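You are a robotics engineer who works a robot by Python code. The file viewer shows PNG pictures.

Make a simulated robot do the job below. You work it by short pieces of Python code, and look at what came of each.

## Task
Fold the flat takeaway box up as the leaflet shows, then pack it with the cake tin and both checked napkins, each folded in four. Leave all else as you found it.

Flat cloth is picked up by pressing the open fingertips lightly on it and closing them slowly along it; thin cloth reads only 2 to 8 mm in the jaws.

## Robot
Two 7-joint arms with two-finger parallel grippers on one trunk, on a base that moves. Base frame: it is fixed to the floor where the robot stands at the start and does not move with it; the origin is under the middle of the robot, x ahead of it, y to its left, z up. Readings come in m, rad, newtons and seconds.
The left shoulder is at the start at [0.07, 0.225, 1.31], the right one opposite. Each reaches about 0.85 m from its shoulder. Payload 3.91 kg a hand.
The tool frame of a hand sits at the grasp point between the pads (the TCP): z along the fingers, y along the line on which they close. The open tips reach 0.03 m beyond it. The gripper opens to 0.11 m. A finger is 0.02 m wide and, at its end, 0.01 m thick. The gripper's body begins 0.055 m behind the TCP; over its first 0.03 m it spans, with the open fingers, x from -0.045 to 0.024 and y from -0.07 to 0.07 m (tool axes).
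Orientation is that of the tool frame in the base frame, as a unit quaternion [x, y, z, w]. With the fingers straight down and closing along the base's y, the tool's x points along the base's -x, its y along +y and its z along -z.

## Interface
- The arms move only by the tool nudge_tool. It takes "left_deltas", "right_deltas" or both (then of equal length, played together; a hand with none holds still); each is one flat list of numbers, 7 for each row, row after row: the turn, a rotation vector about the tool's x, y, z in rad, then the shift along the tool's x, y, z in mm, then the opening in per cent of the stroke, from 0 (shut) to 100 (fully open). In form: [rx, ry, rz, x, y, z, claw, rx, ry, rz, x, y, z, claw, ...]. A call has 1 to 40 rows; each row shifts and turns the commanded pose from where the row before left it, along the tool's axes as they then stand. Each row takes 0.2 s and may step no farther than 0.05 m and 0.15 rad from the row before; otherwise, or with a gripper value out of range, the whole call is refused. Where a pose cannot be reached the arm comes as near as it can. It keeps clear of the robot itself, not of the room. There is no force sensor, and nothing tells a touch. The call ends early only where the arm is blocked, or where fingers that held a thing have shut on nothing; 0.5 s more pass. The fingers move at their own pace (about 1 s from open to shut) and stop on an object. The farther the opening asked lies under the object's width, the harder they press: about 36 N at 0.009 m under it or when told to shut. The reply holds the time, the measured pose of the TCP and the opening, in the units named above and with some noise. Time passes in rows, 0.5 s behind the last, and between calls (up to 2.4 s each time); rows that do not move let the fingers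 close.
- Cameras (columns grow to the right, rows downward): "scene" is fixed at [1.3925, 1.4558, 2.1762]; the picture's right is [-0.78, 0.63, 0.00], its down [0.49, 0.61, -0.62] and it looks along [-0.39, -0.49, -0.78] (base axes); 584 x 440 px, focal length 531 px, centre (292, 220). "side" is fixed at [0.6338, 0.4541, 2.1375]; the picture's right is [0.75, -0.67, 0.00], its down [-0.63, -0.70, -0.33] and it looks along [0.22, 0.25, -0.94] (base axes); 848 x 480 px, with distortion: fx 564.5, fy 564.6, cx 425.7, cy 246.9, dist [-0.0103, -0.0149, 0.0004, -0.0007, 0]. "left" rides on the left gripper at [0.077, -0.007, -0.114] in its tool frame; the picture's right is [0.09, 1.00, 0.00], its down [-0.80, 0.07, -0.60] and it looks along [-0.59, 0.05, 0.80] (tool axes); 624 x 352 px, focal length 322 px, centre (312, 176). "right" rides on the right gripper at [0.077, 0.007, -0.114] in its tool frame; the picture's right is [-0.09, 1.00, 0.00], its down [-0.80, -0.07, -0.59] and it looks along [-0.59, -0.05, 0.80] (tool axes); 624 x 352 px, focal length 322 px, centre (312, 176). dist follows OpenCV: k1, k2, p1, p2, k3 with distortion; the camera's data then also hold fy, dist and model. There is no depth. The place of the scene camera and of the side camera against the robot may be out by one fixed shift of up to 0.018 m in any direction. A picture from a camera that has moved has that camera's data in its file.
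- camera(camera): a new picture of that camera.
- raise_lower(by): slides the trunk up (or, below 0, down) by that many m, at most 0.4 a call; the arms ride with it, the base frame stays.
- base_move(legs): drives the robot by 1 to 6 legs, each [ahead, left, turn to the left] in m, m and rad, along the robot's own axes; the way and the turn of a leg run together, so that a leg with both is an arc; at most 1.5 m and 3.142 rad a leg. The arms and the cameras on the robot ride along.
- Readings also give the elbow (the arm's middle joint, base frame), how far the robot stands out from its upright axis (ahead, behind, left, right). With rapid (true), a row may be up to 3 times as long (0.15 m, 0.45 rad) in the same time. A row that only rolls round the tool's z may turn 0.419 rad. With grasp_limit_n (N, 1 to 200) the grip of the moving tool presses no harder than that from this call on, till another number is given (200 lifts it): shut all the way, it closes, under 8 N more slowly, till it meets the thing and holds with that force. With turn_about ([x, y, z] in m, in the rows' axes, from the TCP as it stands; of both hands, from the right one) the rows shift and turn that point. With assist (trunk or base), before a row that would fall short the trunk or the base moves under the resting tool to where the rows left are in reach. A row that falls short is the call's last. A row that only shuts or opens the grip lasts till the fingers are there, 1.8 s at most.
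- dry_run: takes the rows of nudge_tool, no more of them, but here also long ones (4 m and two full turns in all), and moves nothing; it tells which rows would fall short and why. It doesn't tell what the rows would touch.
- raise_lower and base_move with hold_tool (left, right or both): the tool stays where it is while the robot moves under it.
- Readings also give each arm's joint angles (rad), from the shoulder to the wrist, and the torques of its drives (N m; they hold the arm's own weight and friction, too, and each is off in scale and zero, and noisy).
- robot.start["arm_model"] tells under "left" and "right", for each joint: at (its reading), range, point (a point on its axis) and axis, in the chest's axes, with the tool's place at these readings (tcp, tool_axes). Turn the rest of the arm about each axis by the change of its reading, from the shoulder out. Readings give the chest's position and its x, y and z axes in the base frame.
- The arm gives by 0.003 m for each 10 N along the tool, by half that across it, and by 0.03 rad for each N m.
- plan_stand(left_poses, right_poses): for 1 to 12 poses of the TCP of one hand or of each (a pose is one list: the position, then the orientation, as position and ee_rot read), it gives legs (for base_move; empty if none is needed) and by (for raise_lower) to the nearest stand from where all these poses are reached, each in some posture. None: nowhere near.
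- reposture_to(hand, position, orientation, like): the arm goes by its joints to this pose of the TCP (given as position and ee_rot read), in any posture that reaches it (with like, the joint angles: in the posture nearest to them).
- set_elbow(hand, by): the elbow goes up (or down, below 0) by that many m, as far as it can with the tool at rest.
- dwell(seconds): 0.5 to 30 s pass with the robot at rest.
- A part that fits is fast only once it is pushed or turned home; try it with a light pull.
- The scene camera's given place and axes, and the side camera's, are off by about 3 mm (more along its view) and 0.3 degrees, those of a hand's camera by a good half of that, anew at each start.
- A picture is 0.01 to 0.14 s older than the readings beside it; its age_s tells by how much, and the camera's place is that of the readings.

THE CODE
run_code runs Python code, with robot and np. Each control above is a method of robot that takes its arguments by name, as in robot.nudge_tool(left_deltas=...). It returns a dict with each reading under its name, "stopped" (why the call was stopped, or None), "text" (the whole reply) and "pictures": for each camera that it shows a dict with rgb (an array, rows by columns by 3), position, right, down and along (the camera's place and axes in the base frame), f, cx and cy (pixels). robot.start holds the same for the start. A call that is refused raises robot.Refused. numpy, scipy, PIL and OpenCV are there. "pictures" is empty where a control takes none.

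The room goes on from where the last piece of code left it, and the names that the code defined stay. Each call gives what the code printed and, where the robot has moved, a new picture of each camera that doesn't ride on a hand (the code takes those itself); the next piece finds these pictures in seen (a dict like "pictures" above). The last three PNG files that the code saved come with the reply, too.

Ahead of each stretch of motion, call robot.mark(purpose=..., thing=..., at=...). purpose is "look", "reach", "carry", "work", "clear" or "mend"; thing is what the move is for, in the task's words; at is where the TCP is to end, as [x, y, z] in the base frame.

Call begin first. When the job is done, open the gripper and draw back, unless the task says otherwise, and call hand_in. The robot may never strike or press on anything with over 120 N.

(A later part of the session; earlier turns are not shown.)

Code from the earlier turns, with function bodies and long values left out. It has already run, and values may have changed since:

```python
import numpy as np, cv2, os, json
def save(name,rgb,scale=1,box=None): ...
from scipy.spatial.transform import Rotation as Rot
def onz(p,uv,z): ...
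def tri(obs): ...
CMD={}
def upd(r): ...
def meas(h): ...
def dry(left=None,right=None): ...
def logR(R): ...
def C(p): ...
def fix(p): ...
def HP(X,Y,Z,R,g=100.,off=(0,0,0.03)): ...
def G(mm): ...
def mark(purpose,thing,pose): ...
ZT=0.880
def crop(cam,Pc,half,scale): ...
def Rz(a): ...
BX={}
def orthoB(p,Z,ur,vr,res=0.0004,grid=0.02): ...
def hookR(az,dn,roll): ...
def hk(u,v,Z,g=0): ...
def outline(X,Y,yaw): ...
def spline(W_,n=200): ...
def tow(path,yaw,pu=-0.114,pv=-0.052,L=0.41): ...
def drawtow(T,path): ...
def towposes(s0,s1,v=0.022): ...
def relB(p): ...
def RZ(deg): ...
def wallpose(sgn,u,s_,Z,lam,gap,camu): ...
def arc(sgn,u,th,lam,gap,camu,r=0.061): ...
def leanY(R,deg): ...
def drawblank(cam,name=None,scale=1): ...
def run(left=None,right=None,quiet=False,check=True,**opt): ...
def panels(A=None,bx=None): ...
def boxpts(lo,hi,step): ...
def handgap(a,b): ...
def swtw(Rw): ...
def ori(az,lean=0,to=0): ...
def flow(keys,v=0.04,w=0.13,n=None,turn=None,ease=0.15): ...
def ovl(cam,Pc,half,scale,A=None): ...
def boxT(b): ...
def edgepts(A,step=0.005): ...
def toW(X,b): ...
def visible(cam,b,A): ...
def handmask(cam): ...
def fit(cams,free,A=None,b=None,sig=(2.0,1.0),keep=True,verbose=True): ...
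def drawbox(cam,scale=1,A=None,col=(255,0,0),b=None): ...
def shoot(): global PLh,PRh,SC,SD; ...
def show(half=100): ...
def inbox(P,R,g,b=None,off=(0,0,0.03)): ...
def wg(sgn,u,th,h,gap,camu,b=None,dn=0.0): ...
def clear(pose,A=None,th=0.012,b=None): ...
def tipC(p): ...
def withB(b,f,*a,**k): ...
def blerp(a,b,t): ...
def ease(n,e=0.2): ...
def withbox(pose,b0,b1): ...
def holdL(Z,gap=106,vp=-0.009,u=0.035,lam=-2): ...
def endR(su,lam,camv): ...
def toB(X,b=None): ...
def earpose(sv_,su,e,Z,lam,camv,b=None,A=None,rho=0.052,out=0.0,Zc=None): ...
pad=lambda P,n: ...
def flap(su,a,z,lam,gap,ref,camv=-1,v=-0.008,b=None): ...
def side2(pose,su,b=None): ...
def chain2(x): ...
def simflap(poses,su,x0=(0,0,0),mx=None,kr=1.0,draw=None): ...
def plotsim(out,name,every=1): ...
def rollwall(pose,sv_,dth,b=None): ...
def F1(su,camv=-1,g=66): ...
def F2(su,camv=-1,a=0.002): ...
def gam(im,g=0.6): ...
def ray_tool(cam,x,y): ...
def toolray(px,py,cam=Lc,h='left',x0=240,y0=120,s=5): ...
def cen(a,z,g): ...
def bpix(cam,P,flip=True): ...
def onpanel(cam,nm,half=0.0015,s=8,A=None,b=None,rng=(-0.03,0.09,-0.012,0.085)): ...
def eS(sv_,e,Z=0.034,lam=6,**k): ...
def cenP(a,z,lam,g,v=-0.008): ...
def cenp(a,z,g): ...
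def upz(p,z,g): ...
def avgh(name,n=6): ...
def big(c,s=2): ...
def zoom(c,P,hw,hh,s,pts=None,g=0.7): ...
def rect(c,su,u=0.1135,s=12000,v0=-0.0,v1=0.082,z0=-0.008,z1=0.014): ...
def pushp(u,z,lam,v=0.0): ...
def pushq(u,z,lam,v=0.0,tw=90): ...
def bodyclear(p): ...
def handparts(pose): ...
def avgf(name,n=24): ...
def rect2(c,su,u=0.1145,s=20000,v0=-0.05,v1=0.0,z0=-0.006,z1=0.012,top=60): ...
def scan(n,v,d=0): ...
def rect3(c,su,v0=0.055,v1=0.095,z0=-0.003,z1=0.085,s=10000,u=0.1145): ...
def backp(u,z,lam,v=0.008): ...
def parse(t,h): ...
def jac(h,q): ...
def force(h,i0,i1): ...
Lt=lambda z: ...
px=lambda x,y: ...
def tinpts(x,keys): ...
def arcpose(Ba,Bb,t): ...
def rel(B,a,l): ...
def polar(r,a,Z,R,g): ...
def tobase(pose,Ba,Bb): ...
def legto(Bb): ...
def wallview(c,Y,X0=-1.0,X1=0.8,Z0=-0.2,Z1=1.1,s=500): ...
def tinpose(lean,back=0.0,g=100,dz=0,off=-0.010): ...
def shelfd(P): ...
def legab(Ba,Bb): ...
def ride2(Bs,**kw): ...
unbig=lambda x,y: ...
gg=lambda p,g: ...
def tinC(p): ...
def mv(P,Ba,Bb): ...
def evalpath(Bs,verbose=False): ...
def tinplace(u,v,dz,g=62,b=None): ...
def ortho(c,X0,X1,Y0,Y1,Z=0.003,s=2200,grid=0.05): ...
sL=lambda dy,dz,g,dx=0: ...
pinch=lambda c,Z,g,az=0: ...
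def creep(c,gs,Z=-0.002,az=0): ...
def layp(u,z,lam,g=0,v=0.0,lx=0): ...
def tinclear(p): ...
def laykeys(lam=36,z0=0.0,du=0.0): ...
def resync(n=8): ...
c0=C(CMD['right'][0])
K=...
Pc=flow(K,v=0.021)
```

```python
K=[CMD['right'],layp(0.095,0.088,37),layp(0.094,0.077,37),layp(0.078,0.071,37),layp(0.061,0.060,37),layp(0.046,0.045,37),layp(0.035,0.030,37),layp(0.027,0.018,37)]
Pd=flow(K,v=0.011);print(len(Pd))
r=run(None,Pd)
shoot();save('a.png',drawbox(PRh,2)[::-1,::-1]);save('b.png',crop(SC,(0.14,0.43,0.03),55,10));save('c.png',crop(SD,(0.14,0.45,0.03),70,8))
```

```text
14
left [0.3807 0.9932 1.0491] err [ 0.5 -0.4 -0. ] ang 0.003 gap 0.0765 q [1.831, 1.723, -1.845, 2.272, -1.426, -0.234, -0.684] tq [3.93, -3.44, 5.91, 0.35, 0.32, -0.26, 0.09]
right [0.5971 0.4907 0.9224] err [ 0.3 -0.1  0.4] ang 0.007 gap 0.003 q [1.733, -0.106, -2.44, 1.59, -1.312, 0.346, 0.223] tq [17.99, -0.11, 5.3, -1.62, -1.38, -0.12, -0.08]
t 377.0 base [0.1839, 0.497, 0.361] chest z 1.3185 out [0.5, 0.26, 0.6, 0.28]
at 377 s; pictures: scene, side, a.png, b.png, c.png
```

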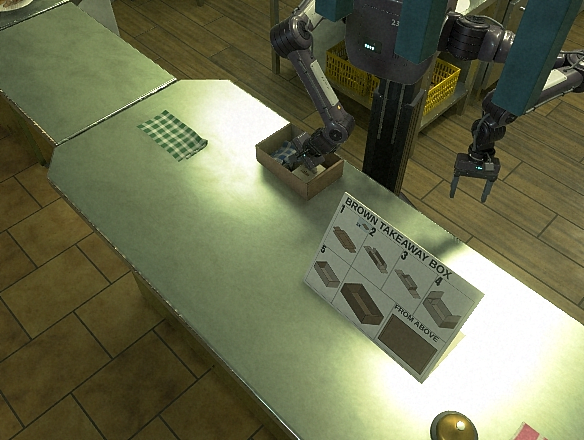

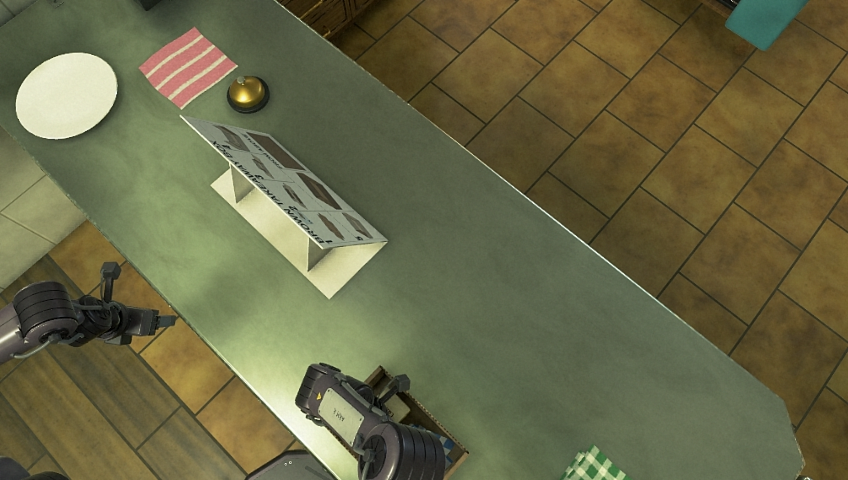

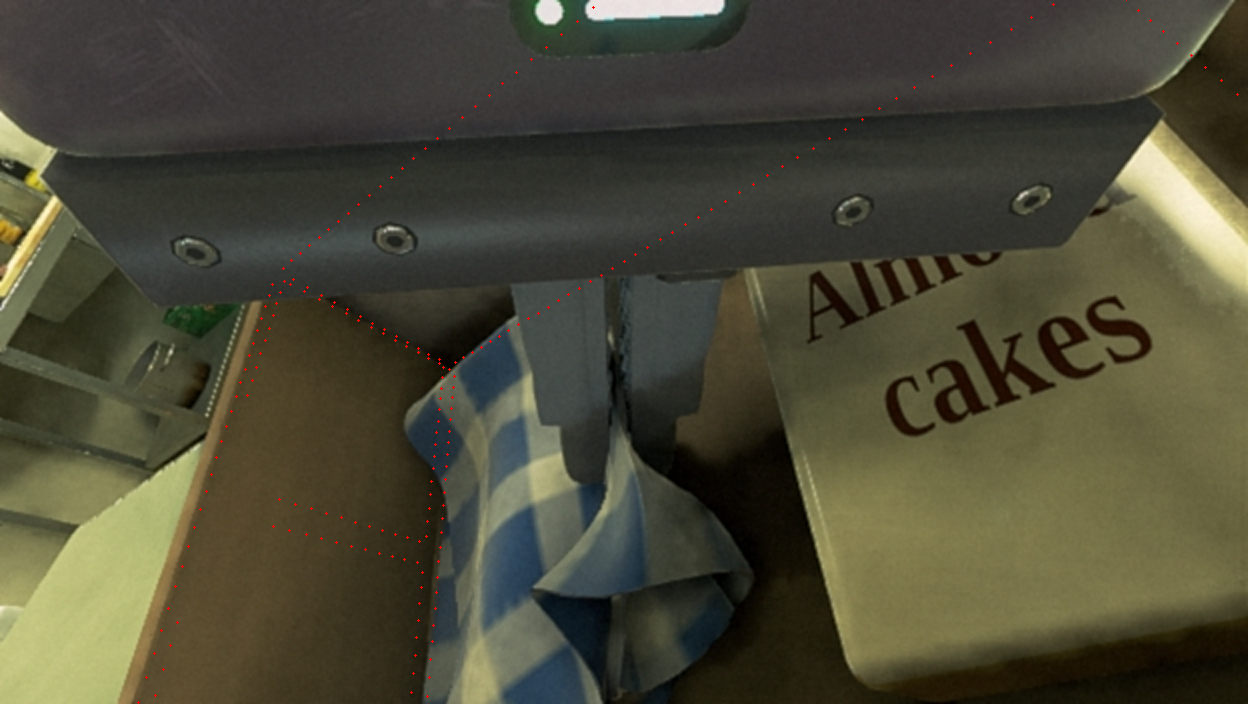

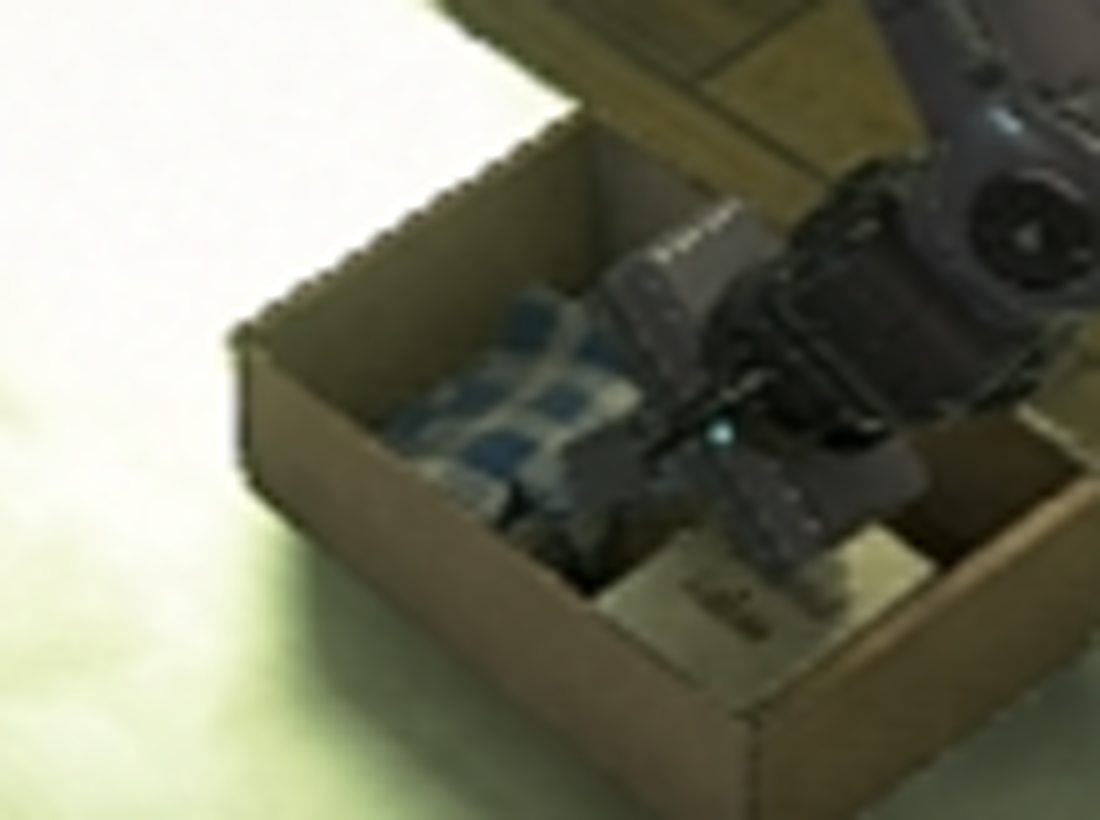

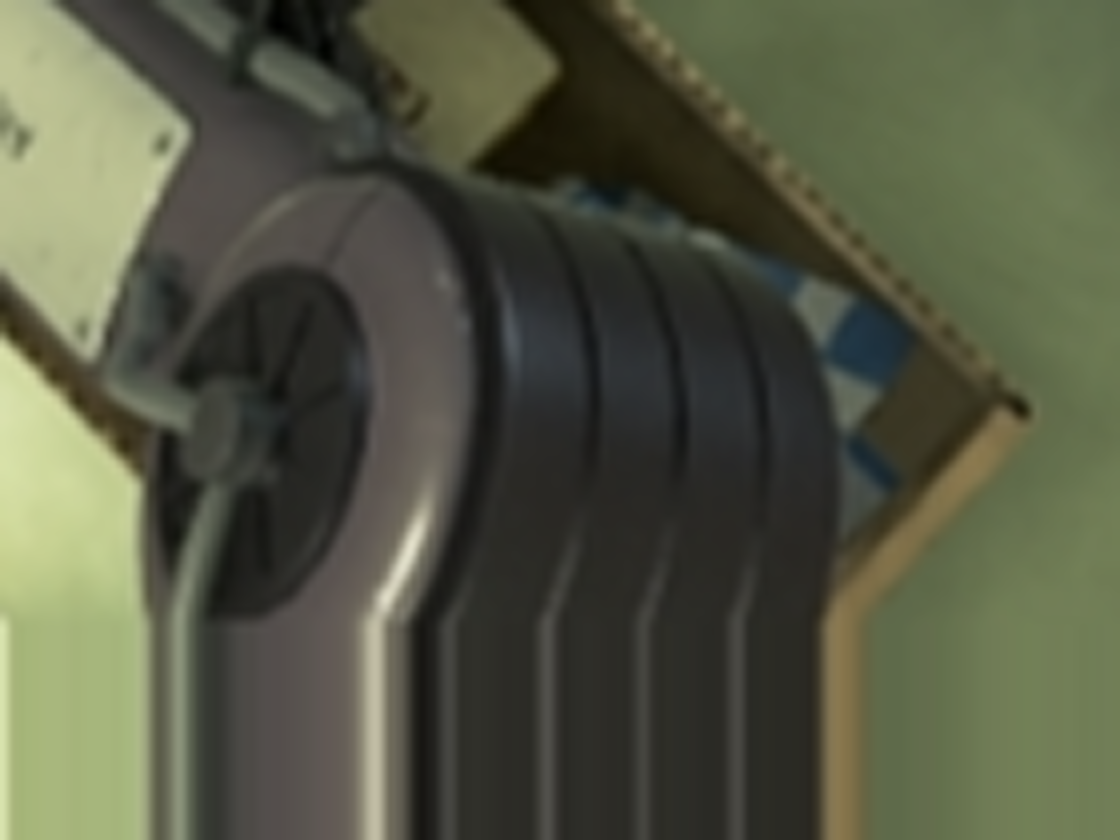

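```python
def relp(back,g,lam=37,u0=0.027,z0=0.018,low=0.004):
    l=np.radians(lam);off=max(0,g/2000-low)
    return layp(u0-back*np.sin(l)+off*np.cos(l),z0+back*np.cos(l)+off*np.sin(l),lam,g)
Pr=[relp(0,14),relp(0.001,24),relp(0.004,30),relp(0.012,32),relp(0.024,32),relp(0.038,32),relp(0.052,34)]
Pr+=flow([Pr[-1],layp(0.005,0.095,28,40),layp(0.03,0.125,8,55,v=-0.01,lx=8)],v=0.022)
print([float(tinclear(p)) for p in Pr],[clear(p,th=0.008) for p in Pr])
mark('clear','blue checked napkin',Pr[-1])
r=run(None,Pr)
shoot();save('a.png',big(PRh));save('b.png',crop(SC,(0.14,0.43,0.03),55,10));save('c.png',crop(SD,(0.14,0.45,0.03),70,8))
```

```text
[0.007, 0.007, 0.007, 0.007, 0.007, 0.016, 0.019, 0.032, 0.048, 0.061, 0.072, 0.081, 0.086] ['f-:base 7', 'f-:base 8', '', '', '', '', '', '', '', '', '', '', '']
left [0.3806 0.9928 1.0494] err [ 0.4 -0.8  0.3] ang 0.004 gap 0.0765 q [1.829, 1.724, -1.845, 2.269, -1.422, -0.232, -0.691] tq [3.48, -3.7, 5.78, 0.22, 0.43, -0.36, 0.11]
right [0.6054 0.4739 1.0349] err [ 1.2 -0.7  0.5] ang 0.005 gap 0.055 q [2.124, 0.513, -2.265, 2.204, -1.143, 0.061, 0.248] tq [15.0, -2.5, 7.54, -2.22, -0.65, -0.3, -0.2]
t 380.1 base [0.1839, 0.497, 0.361] chest z 1.3185 out [0.47, 0.26, 0.59, 0.43]
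at 380 s; pictures: scene, side, a.png, b.png, c.png
```

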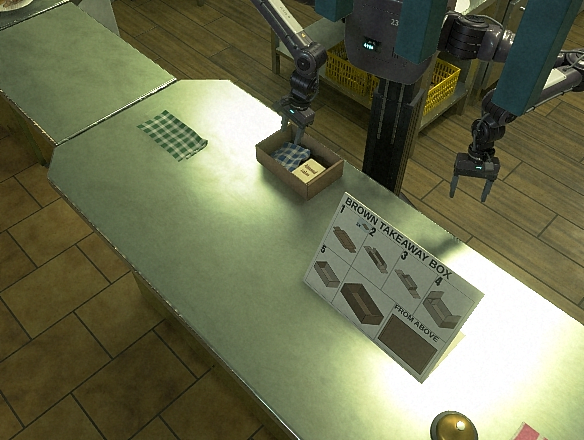

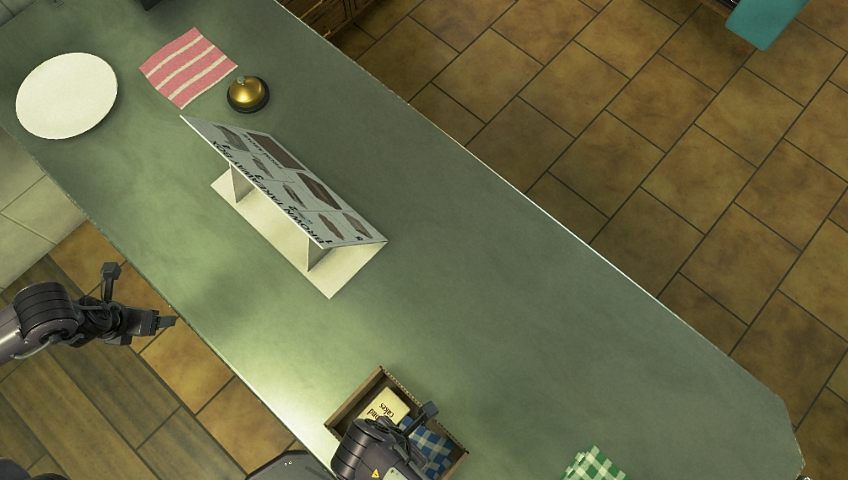

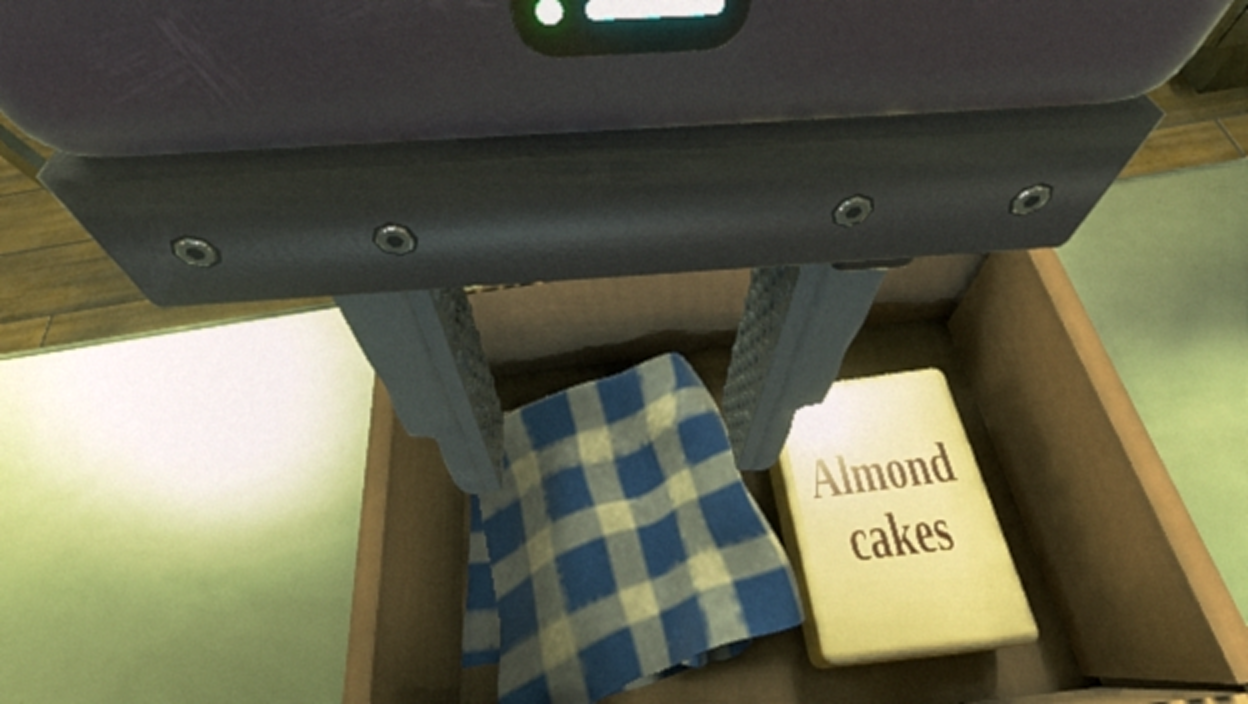

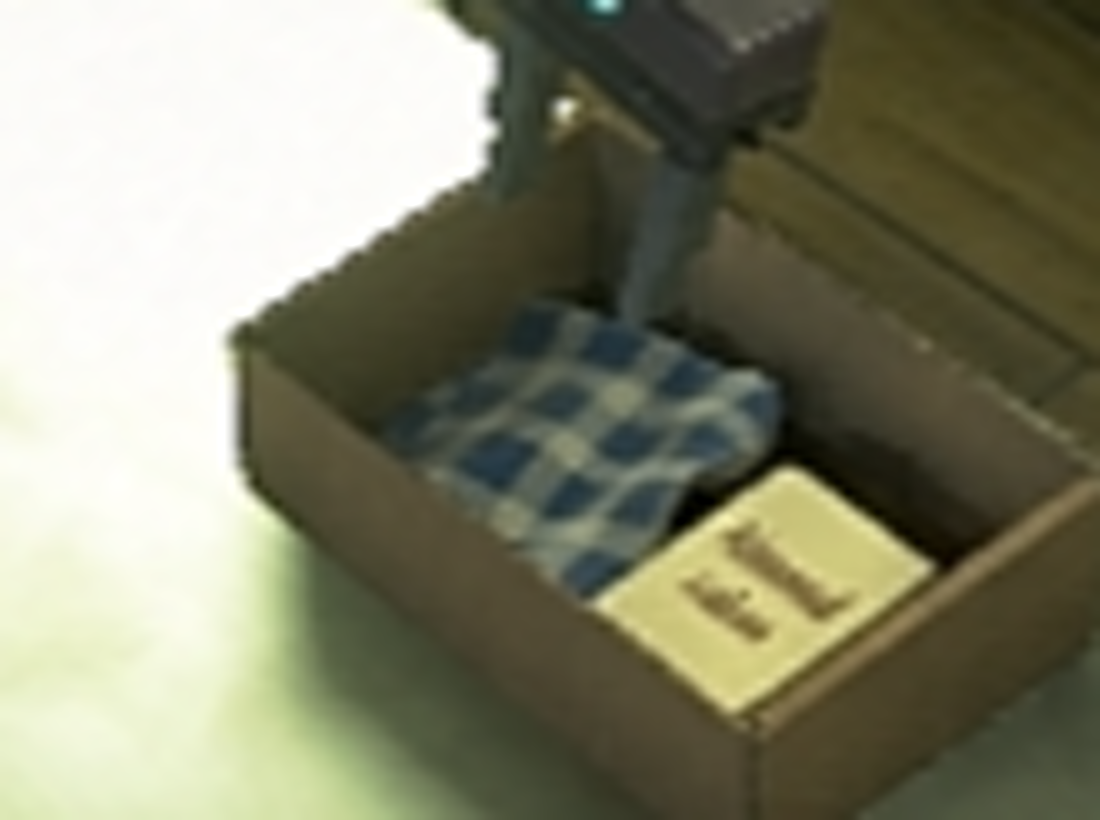

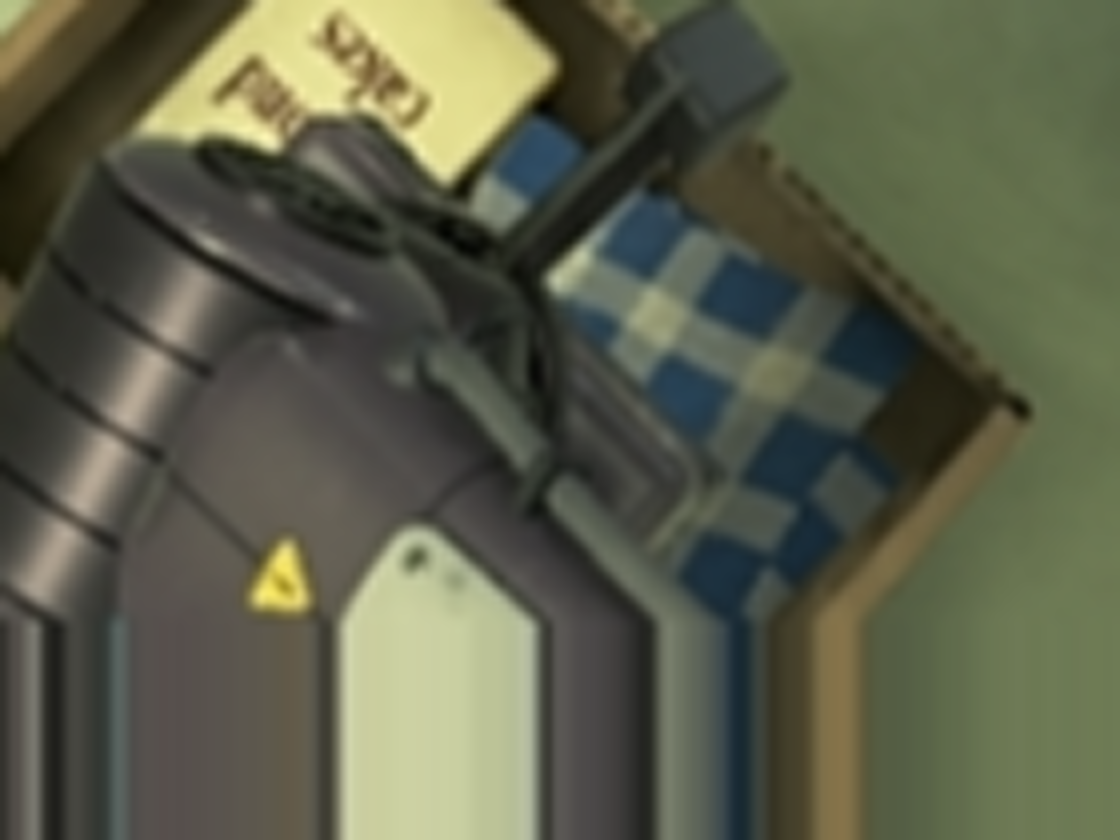

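```python
HRa=avgf('right',20)
im=HRa['rgb'][::-1,::-1][160:352,200:440];im=np.clip(im/170,0,1)**0.7*255
save('a.png',cv2.resize(im.astype(np.uint8),None,fx=5,fy=5,interpolation=cv2.INTER_CUBIC))
save('b.png',np.concatenate([ortho(HRa,0.05,0.23,0.35,0.53,Z=0.012,s=3300,grid=0.02),ortho(fix(avgf('side',12)),0.05,0.23,0.35,0.53,Z=0.012,s=3300,grid=0.02)],1))
print(tri if False else '')
```

```text
at 380 s; pictures: a.png, b.png
```

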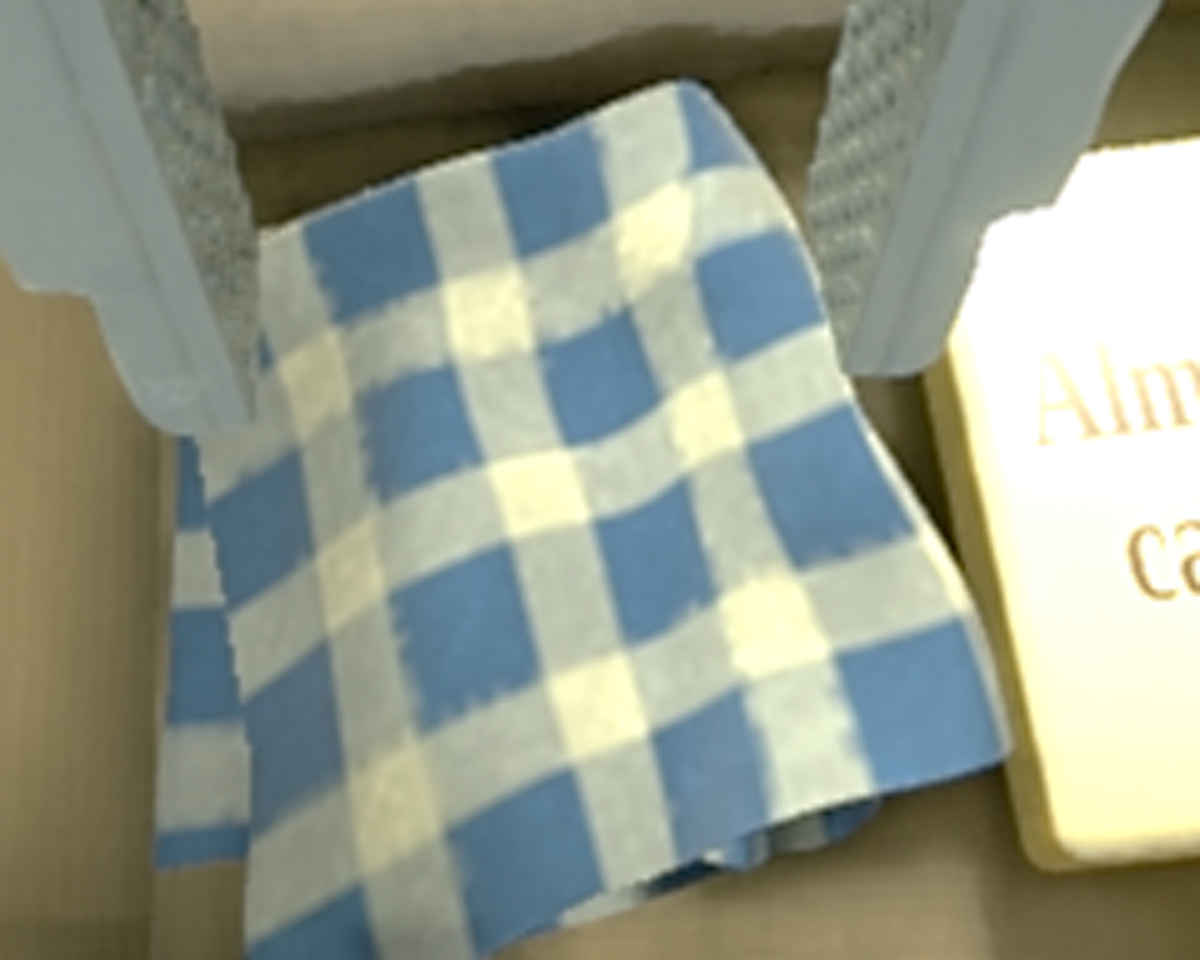

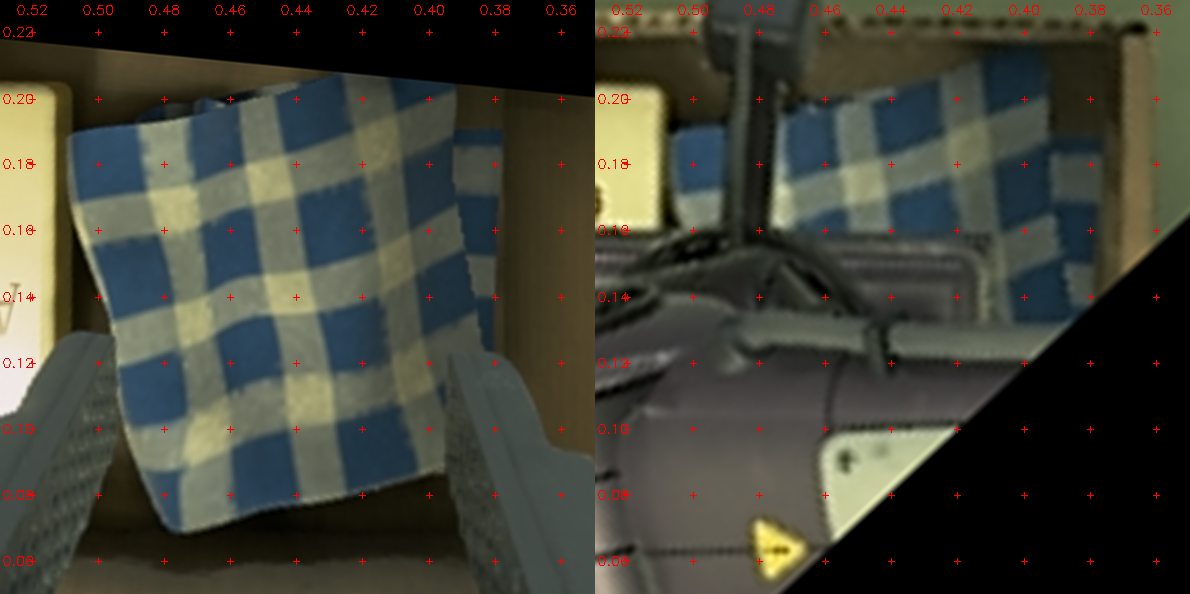

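```python
SDf=fix(avgf('side',16));SCf=fix(avgf('scene',16))
save('a.png',np.concatenate([ortho(SDf,0.25,0.44,0.04,0.23,s=3300,grid=0.02),ortho(SCf,0.25,0.44,0.04,0.23,s=3300,grid=0.02)],1))
save('b.png',crop(dict(SCf,rgb=SCf['rgb'].astype(np.uint8)),(0.345,0.08,0.0),42,13))
```

```text
at 380 s; pictures: a.png, b.png
```

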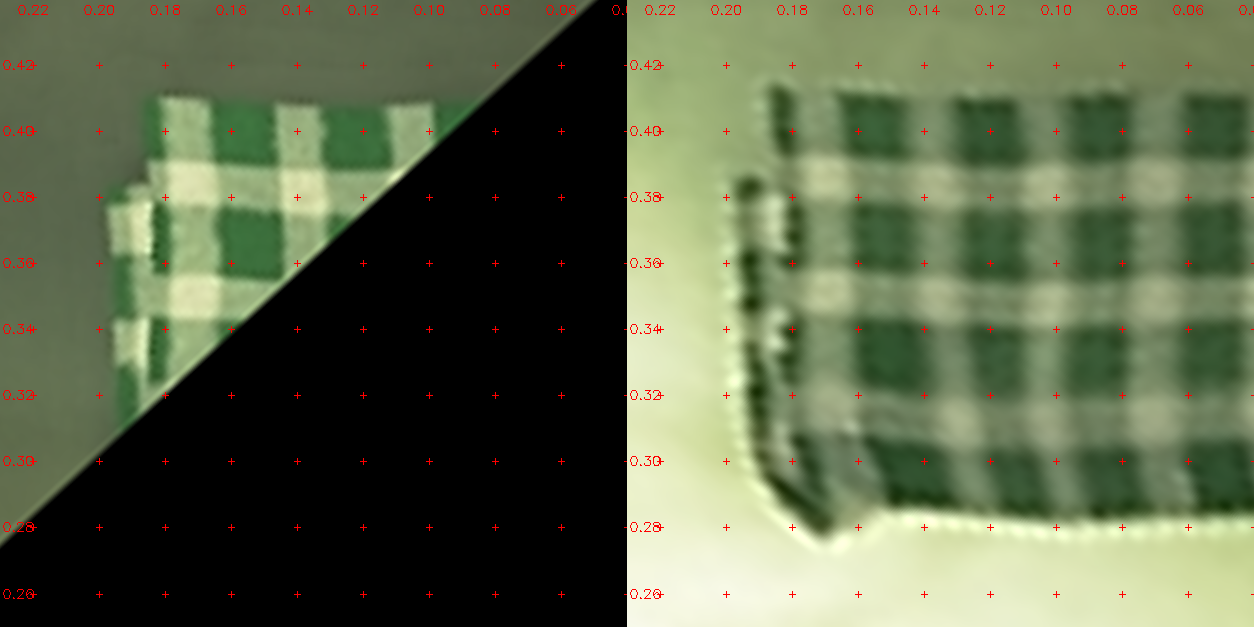

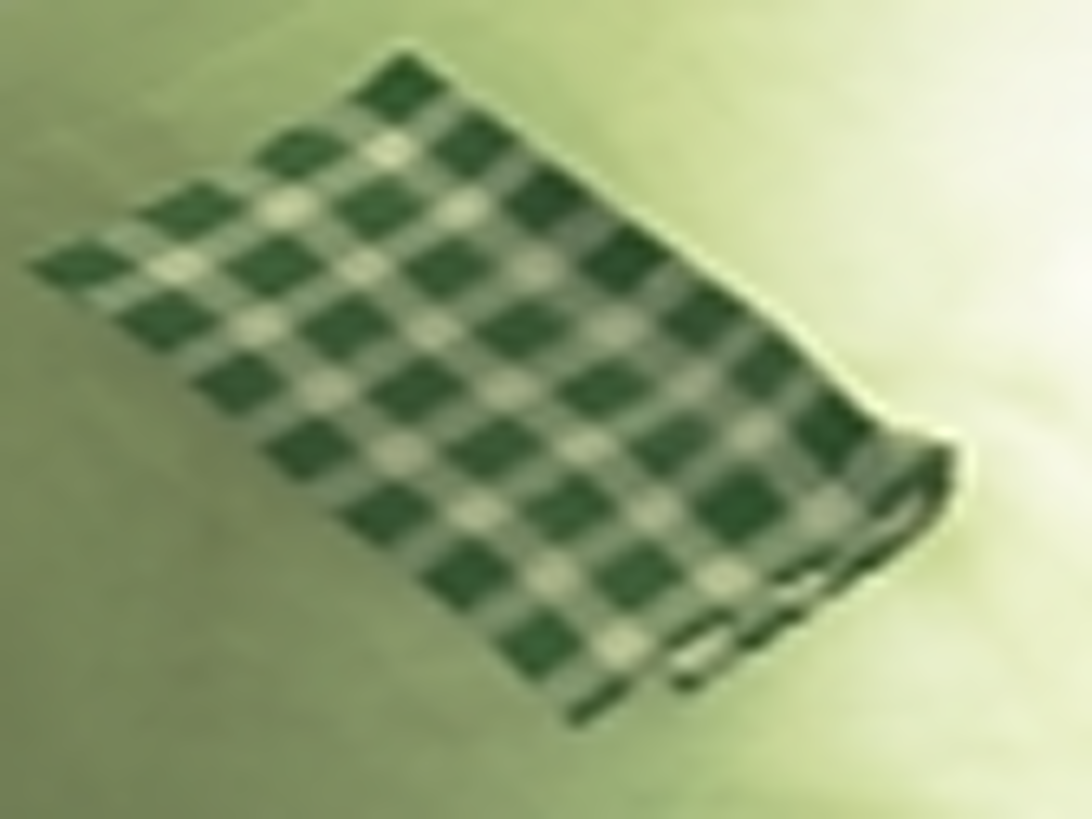

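```python
def tipp(X,Y,Z,g=90,lean=2.0):
    "the right-hand finger's tip centre at X,Y,Z"
    R=ori(0,lean,-90);sy=-np.sign(R[1,1])
    return HP(X,Y,Z,R,G(g),off=(0,sy*(g/2000+0.005),0.03))
K=[CMD['right'],HP(0.24,0.36,0.115,ori(0,8,180),G(75)),tipp(0.35,0.205,0.055),tipp(0.368,0.195,0.012)]
Pg=flow(K,v=0.035);print(len(Pg),[clear(p,th=0.02) for p in Pg[:5]])
mark('mend','green checked napkin: even out its lower layer',tipp(0.368,0.195,0))
r=run(None,Pg)
shoot();save('a.png',big(PRh));save('b.png',ortho(PRh,0.25,0.44,0.04,0.30,Z=0.002,s=3600,grid=0.02));save('c.png',crop(SD,(0.14,0.45,0.03),70,8))
p,R=meas('right');print(C(p+R[:,2]*0.03).round(4))
```

```text
13 ['', '', '', '', '']
left [0.381  0.9922 1.0495] err [ 0.8 -1.4  0.4] ang 0.004 gap 0.0765 q [1.829, 1.726, -1.845, 2.271, -1.422, -0.234, -0.691] tq [3.88, -3.65, 6.0, 0.37, 0.38, -0.27, 0.08]
right [0.8465 0.2771 0.9222] err [ 1.1 -0.4 -1.5] ang 0.009 gap 0.0882 q [1.593, 0.876, -2.138, 1.107, -1.052, 0.284, -1.011] tq [18.32, -1.91, 7.3, -2.26, -0.27, -0.13, -0.07]
t 383.8 base [0.1839, 0.497, 0.361] chest z 1.3187 out [0.64, 0.26, 0.59, 0.52]
[0.369  0.2447 0.0122]
at 384 s; pictures: scene, side, a.png, b.png, c.png
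```

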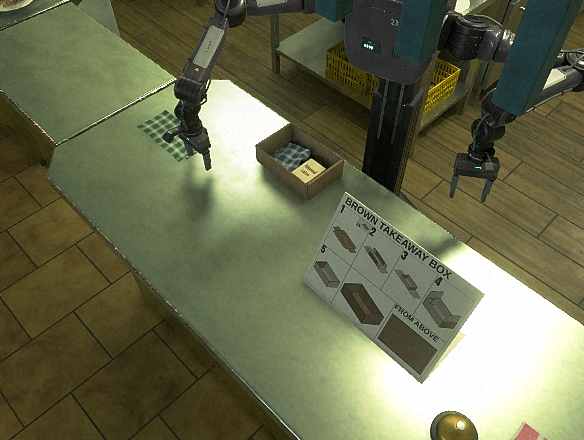

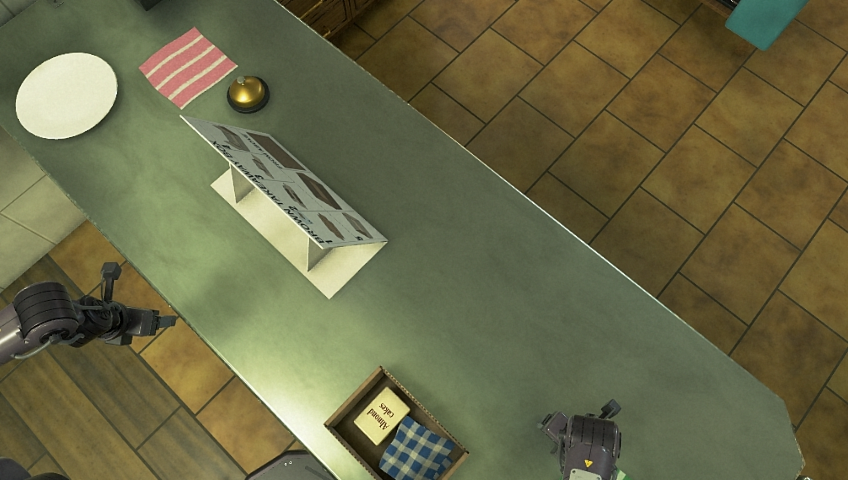

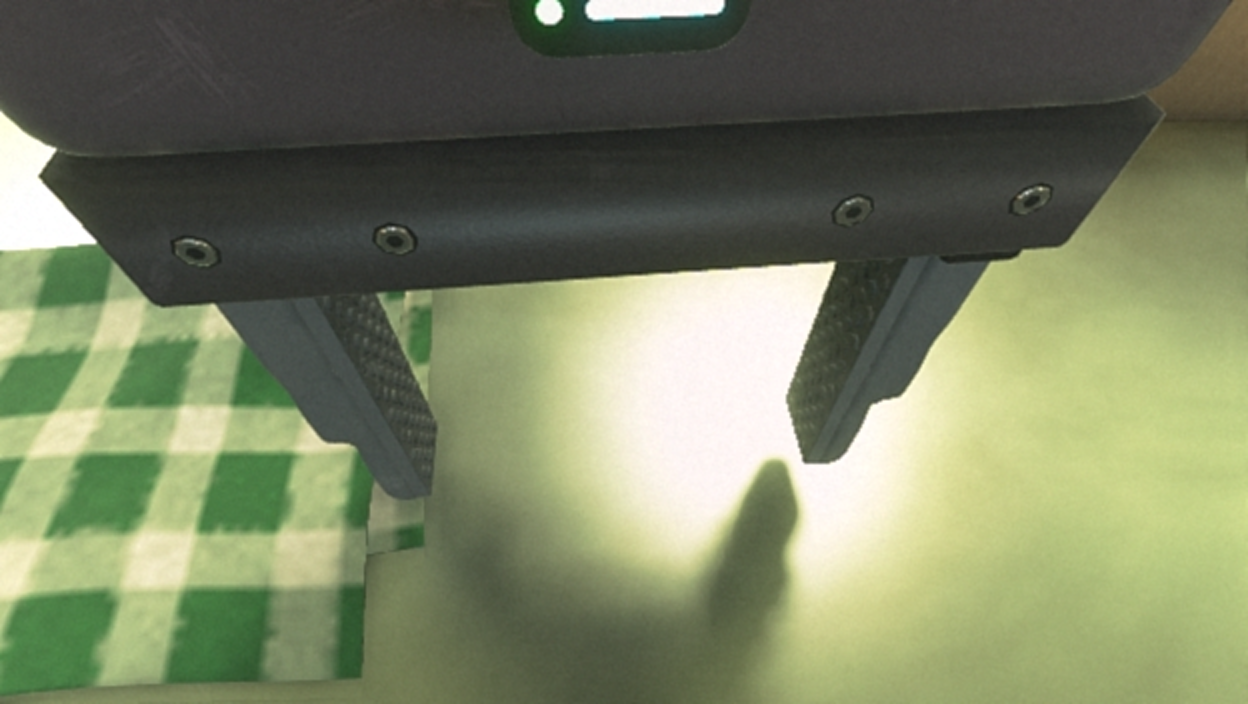

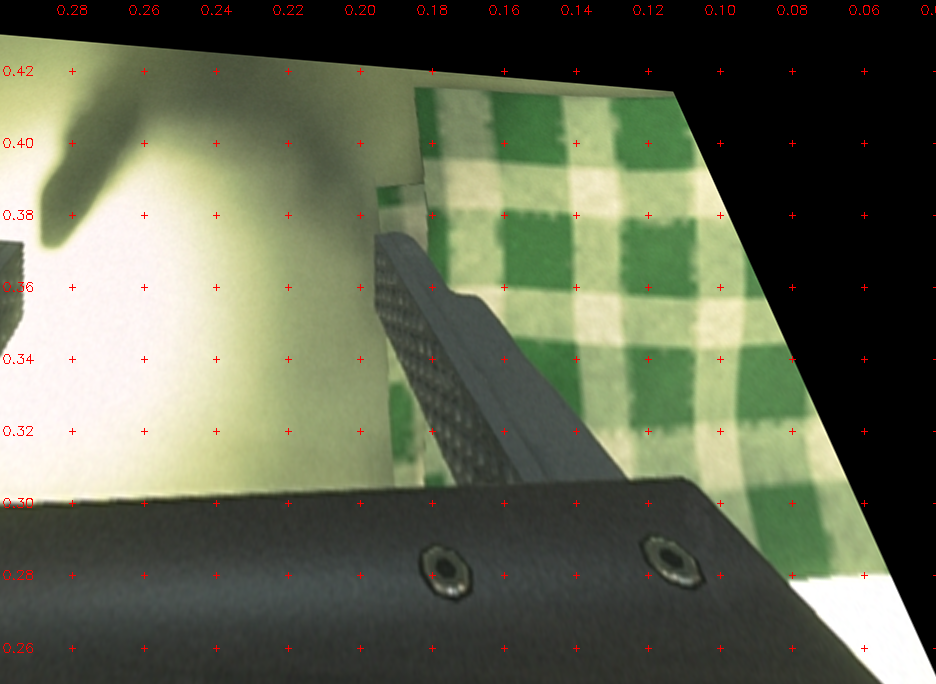

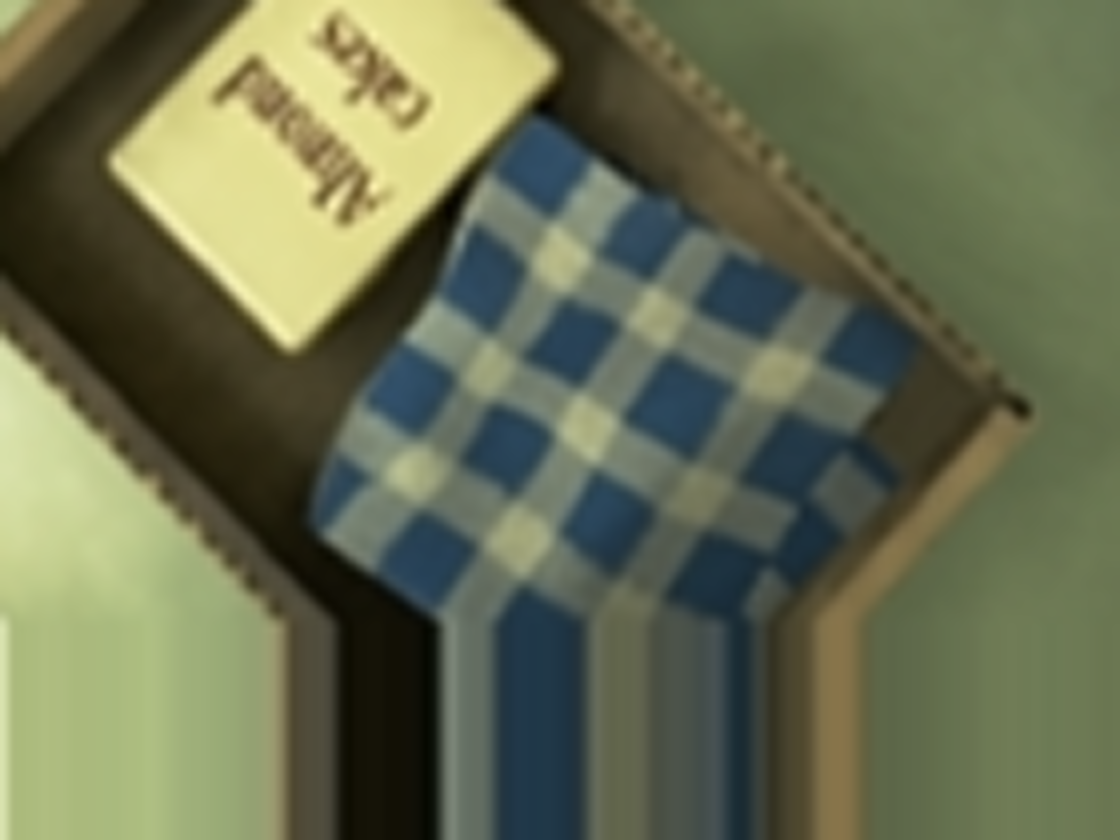

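```python
Pm=[tipp(0.371,0.1925,0.005),tipp(0.372,0.1915,0.0),tipp(0.372,0.1915,-0.0015)]+[tipp(0.372+d,0.1915-d*0.1,-0.0015) for d in (0.003,0.008,0.013,0.018,0.023,0.026)]+[tipp(0.398,0.189,0.004),tipp(0.397,0.188,0.016)]
Pm+=flow([Pm[-1],HP(0.375,0.15,0.045,ori(0),G(90)),pinch((0.352,0.075),0.035,90)],v=0.03)
r=run(None,Pm)
shoot();save('a.png',ortho(PRh,0.25,0.45,-0.10,0.24,Z=0.002,s=3000,grid=0.02));save('b.png',ortho(SC,0.25,0.45,-0.10,0.24,s=3000,grid=0.02));save('c.png',ortho(SD,0.25,0.45,-0.10,0.24,s=3000,grid=0.02))
```

```text
left [0.3813 0.9919 1.0496] err [ 1.1 -1.7  0.5] ang 0.004 gap 0.0765 q [1.831, 1.724, -1.843, 2.271, -1.426, -0.23, -0.689] tq [3.85, -3.23, 6.1, 0.55, 0.34, -0.3, 0.07]
right [0.8456 0.1069 0.9423] err [ 0.2 -0.9 -2.7] ang 0.005 gap 0.0882 q [1.616, 1.051, -2.196, 0.878, -1.11, 0.382, -1.398] tq [17.04, -1.13, 6.37, -3.48, -0.23, -0.33, -0.02]
t 388.2 base [0.1839, 0.497, 0.361] chest z 1.3179 out [0.58, 0.26, 0.59, 0.65]
at 388 s; pictures: scene, side, a.png, b.png, c.png
```

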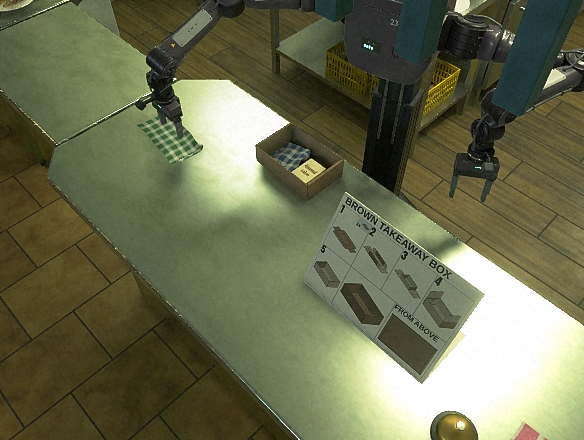

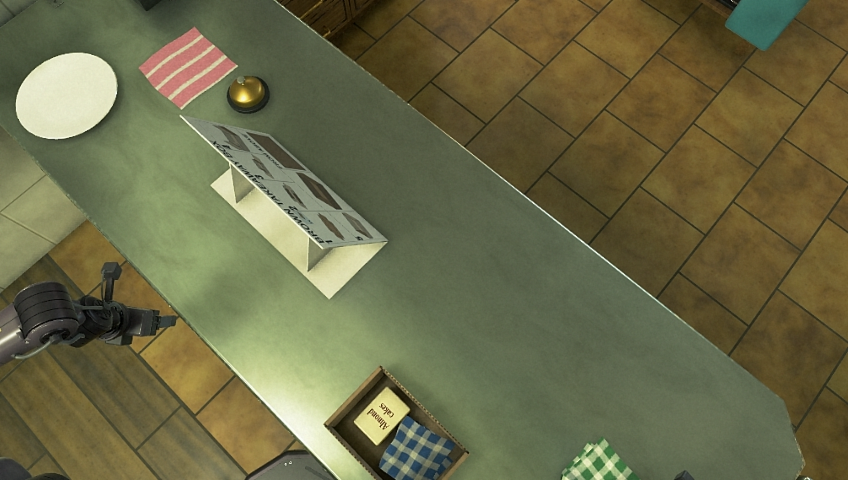

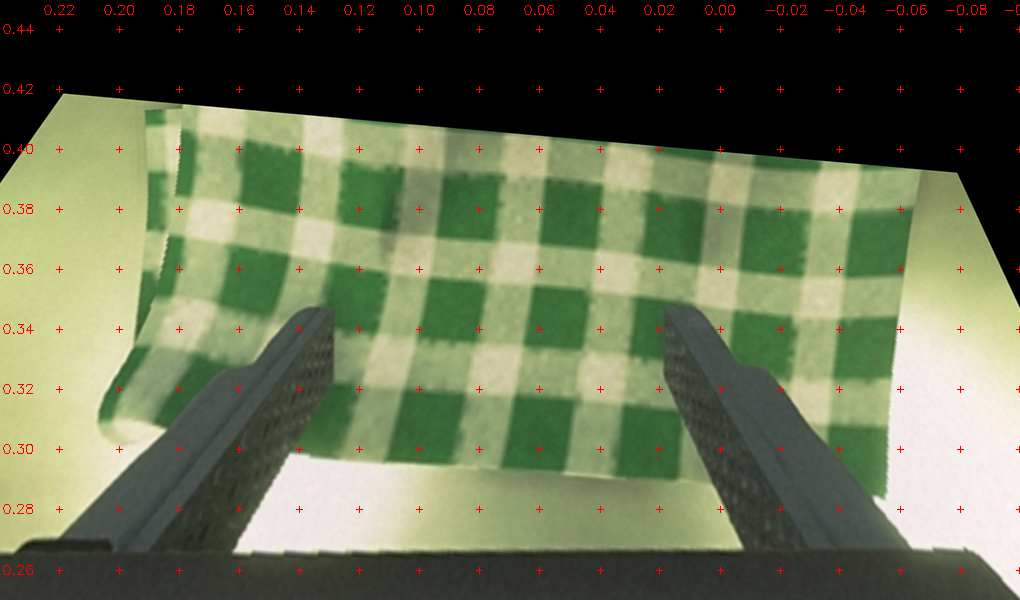

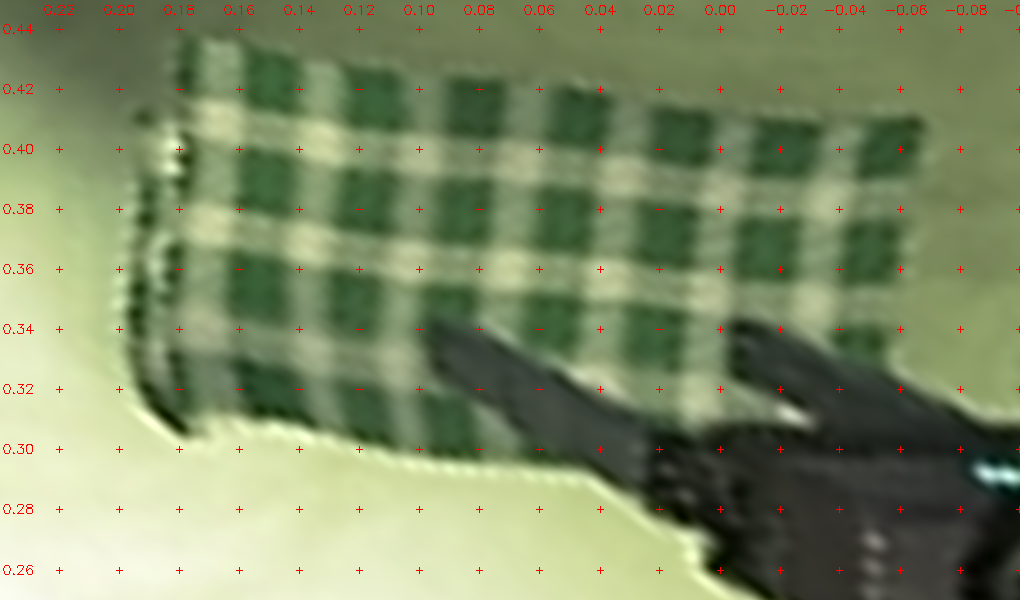

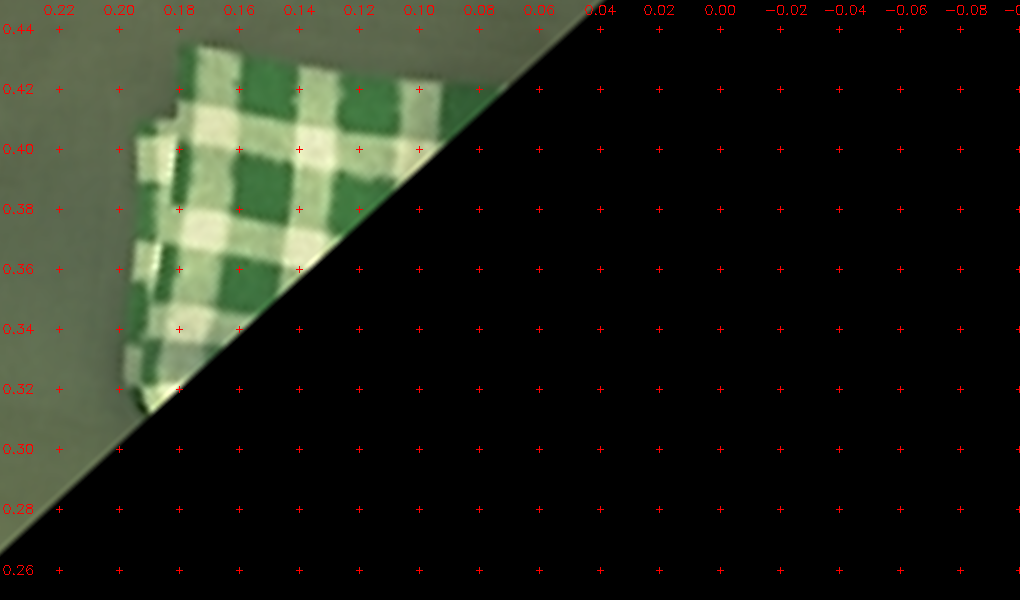

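```python
NG=(0.360,0.0635);azg=-4.3
Pm=[pinch((0.357,0.068),0.022,90,-2),pinch(NG,0.011,90,azg),pinch(NG,0.004,90,azg),pinch(NG,-0.001,90,azg)]
Pm+=creep(NG,[86,81,76,71,66,61,56,51,46,41,36,31,26,21,16,12,6,0,0],-0.0018,azg)
mark('work','green checked napkin: pinch its middle',Pm[-1])
r=run(None,Pm)
shoot();save('a.png',big(PRh));save('b.png',ortho(SC,0.25,0.45,-0.10,0.24,s=3000,grid=0.02));save('c.png',ortho(PRh,0.25,0.45,-0.10,0.24,Z=0.002,s=3000,grid=0.02))
p,R=meas('right');print(C(p+R[:,2]*0.03).round(4))
```

```text
left [0.3802 0.993  1.0494] err [ 0.  -0.6  0.3] ang 0.003 gap 0.0765 q [1.831, 1.723, -1.845, 2.267, -1.424, -0.23, -0.689] tq [3.76, -3.46, 6.1, 0.44, 0.34, -0.27, 0.07]
right [0.855  0.0963 0.9112] err [ 0.6 -0.8  3. ] ang 0.010 gap 0.0075 q [1.466, 0.948, -2.183, 0.675, -1.037, 0.483, -1.346] tq [11.99, -0.26, 3.89, -1.86, -0.14, -0.15, -0.11]
t 398.1 base [0.1839, 0.497, 0.361] chest z 1.318 out [0.59, 0.26, 0.59, 0.67]
[0.3606 0.0627 0.0012]
at 398 s; pictures: scene, side, a.png, b.png, c.png
```

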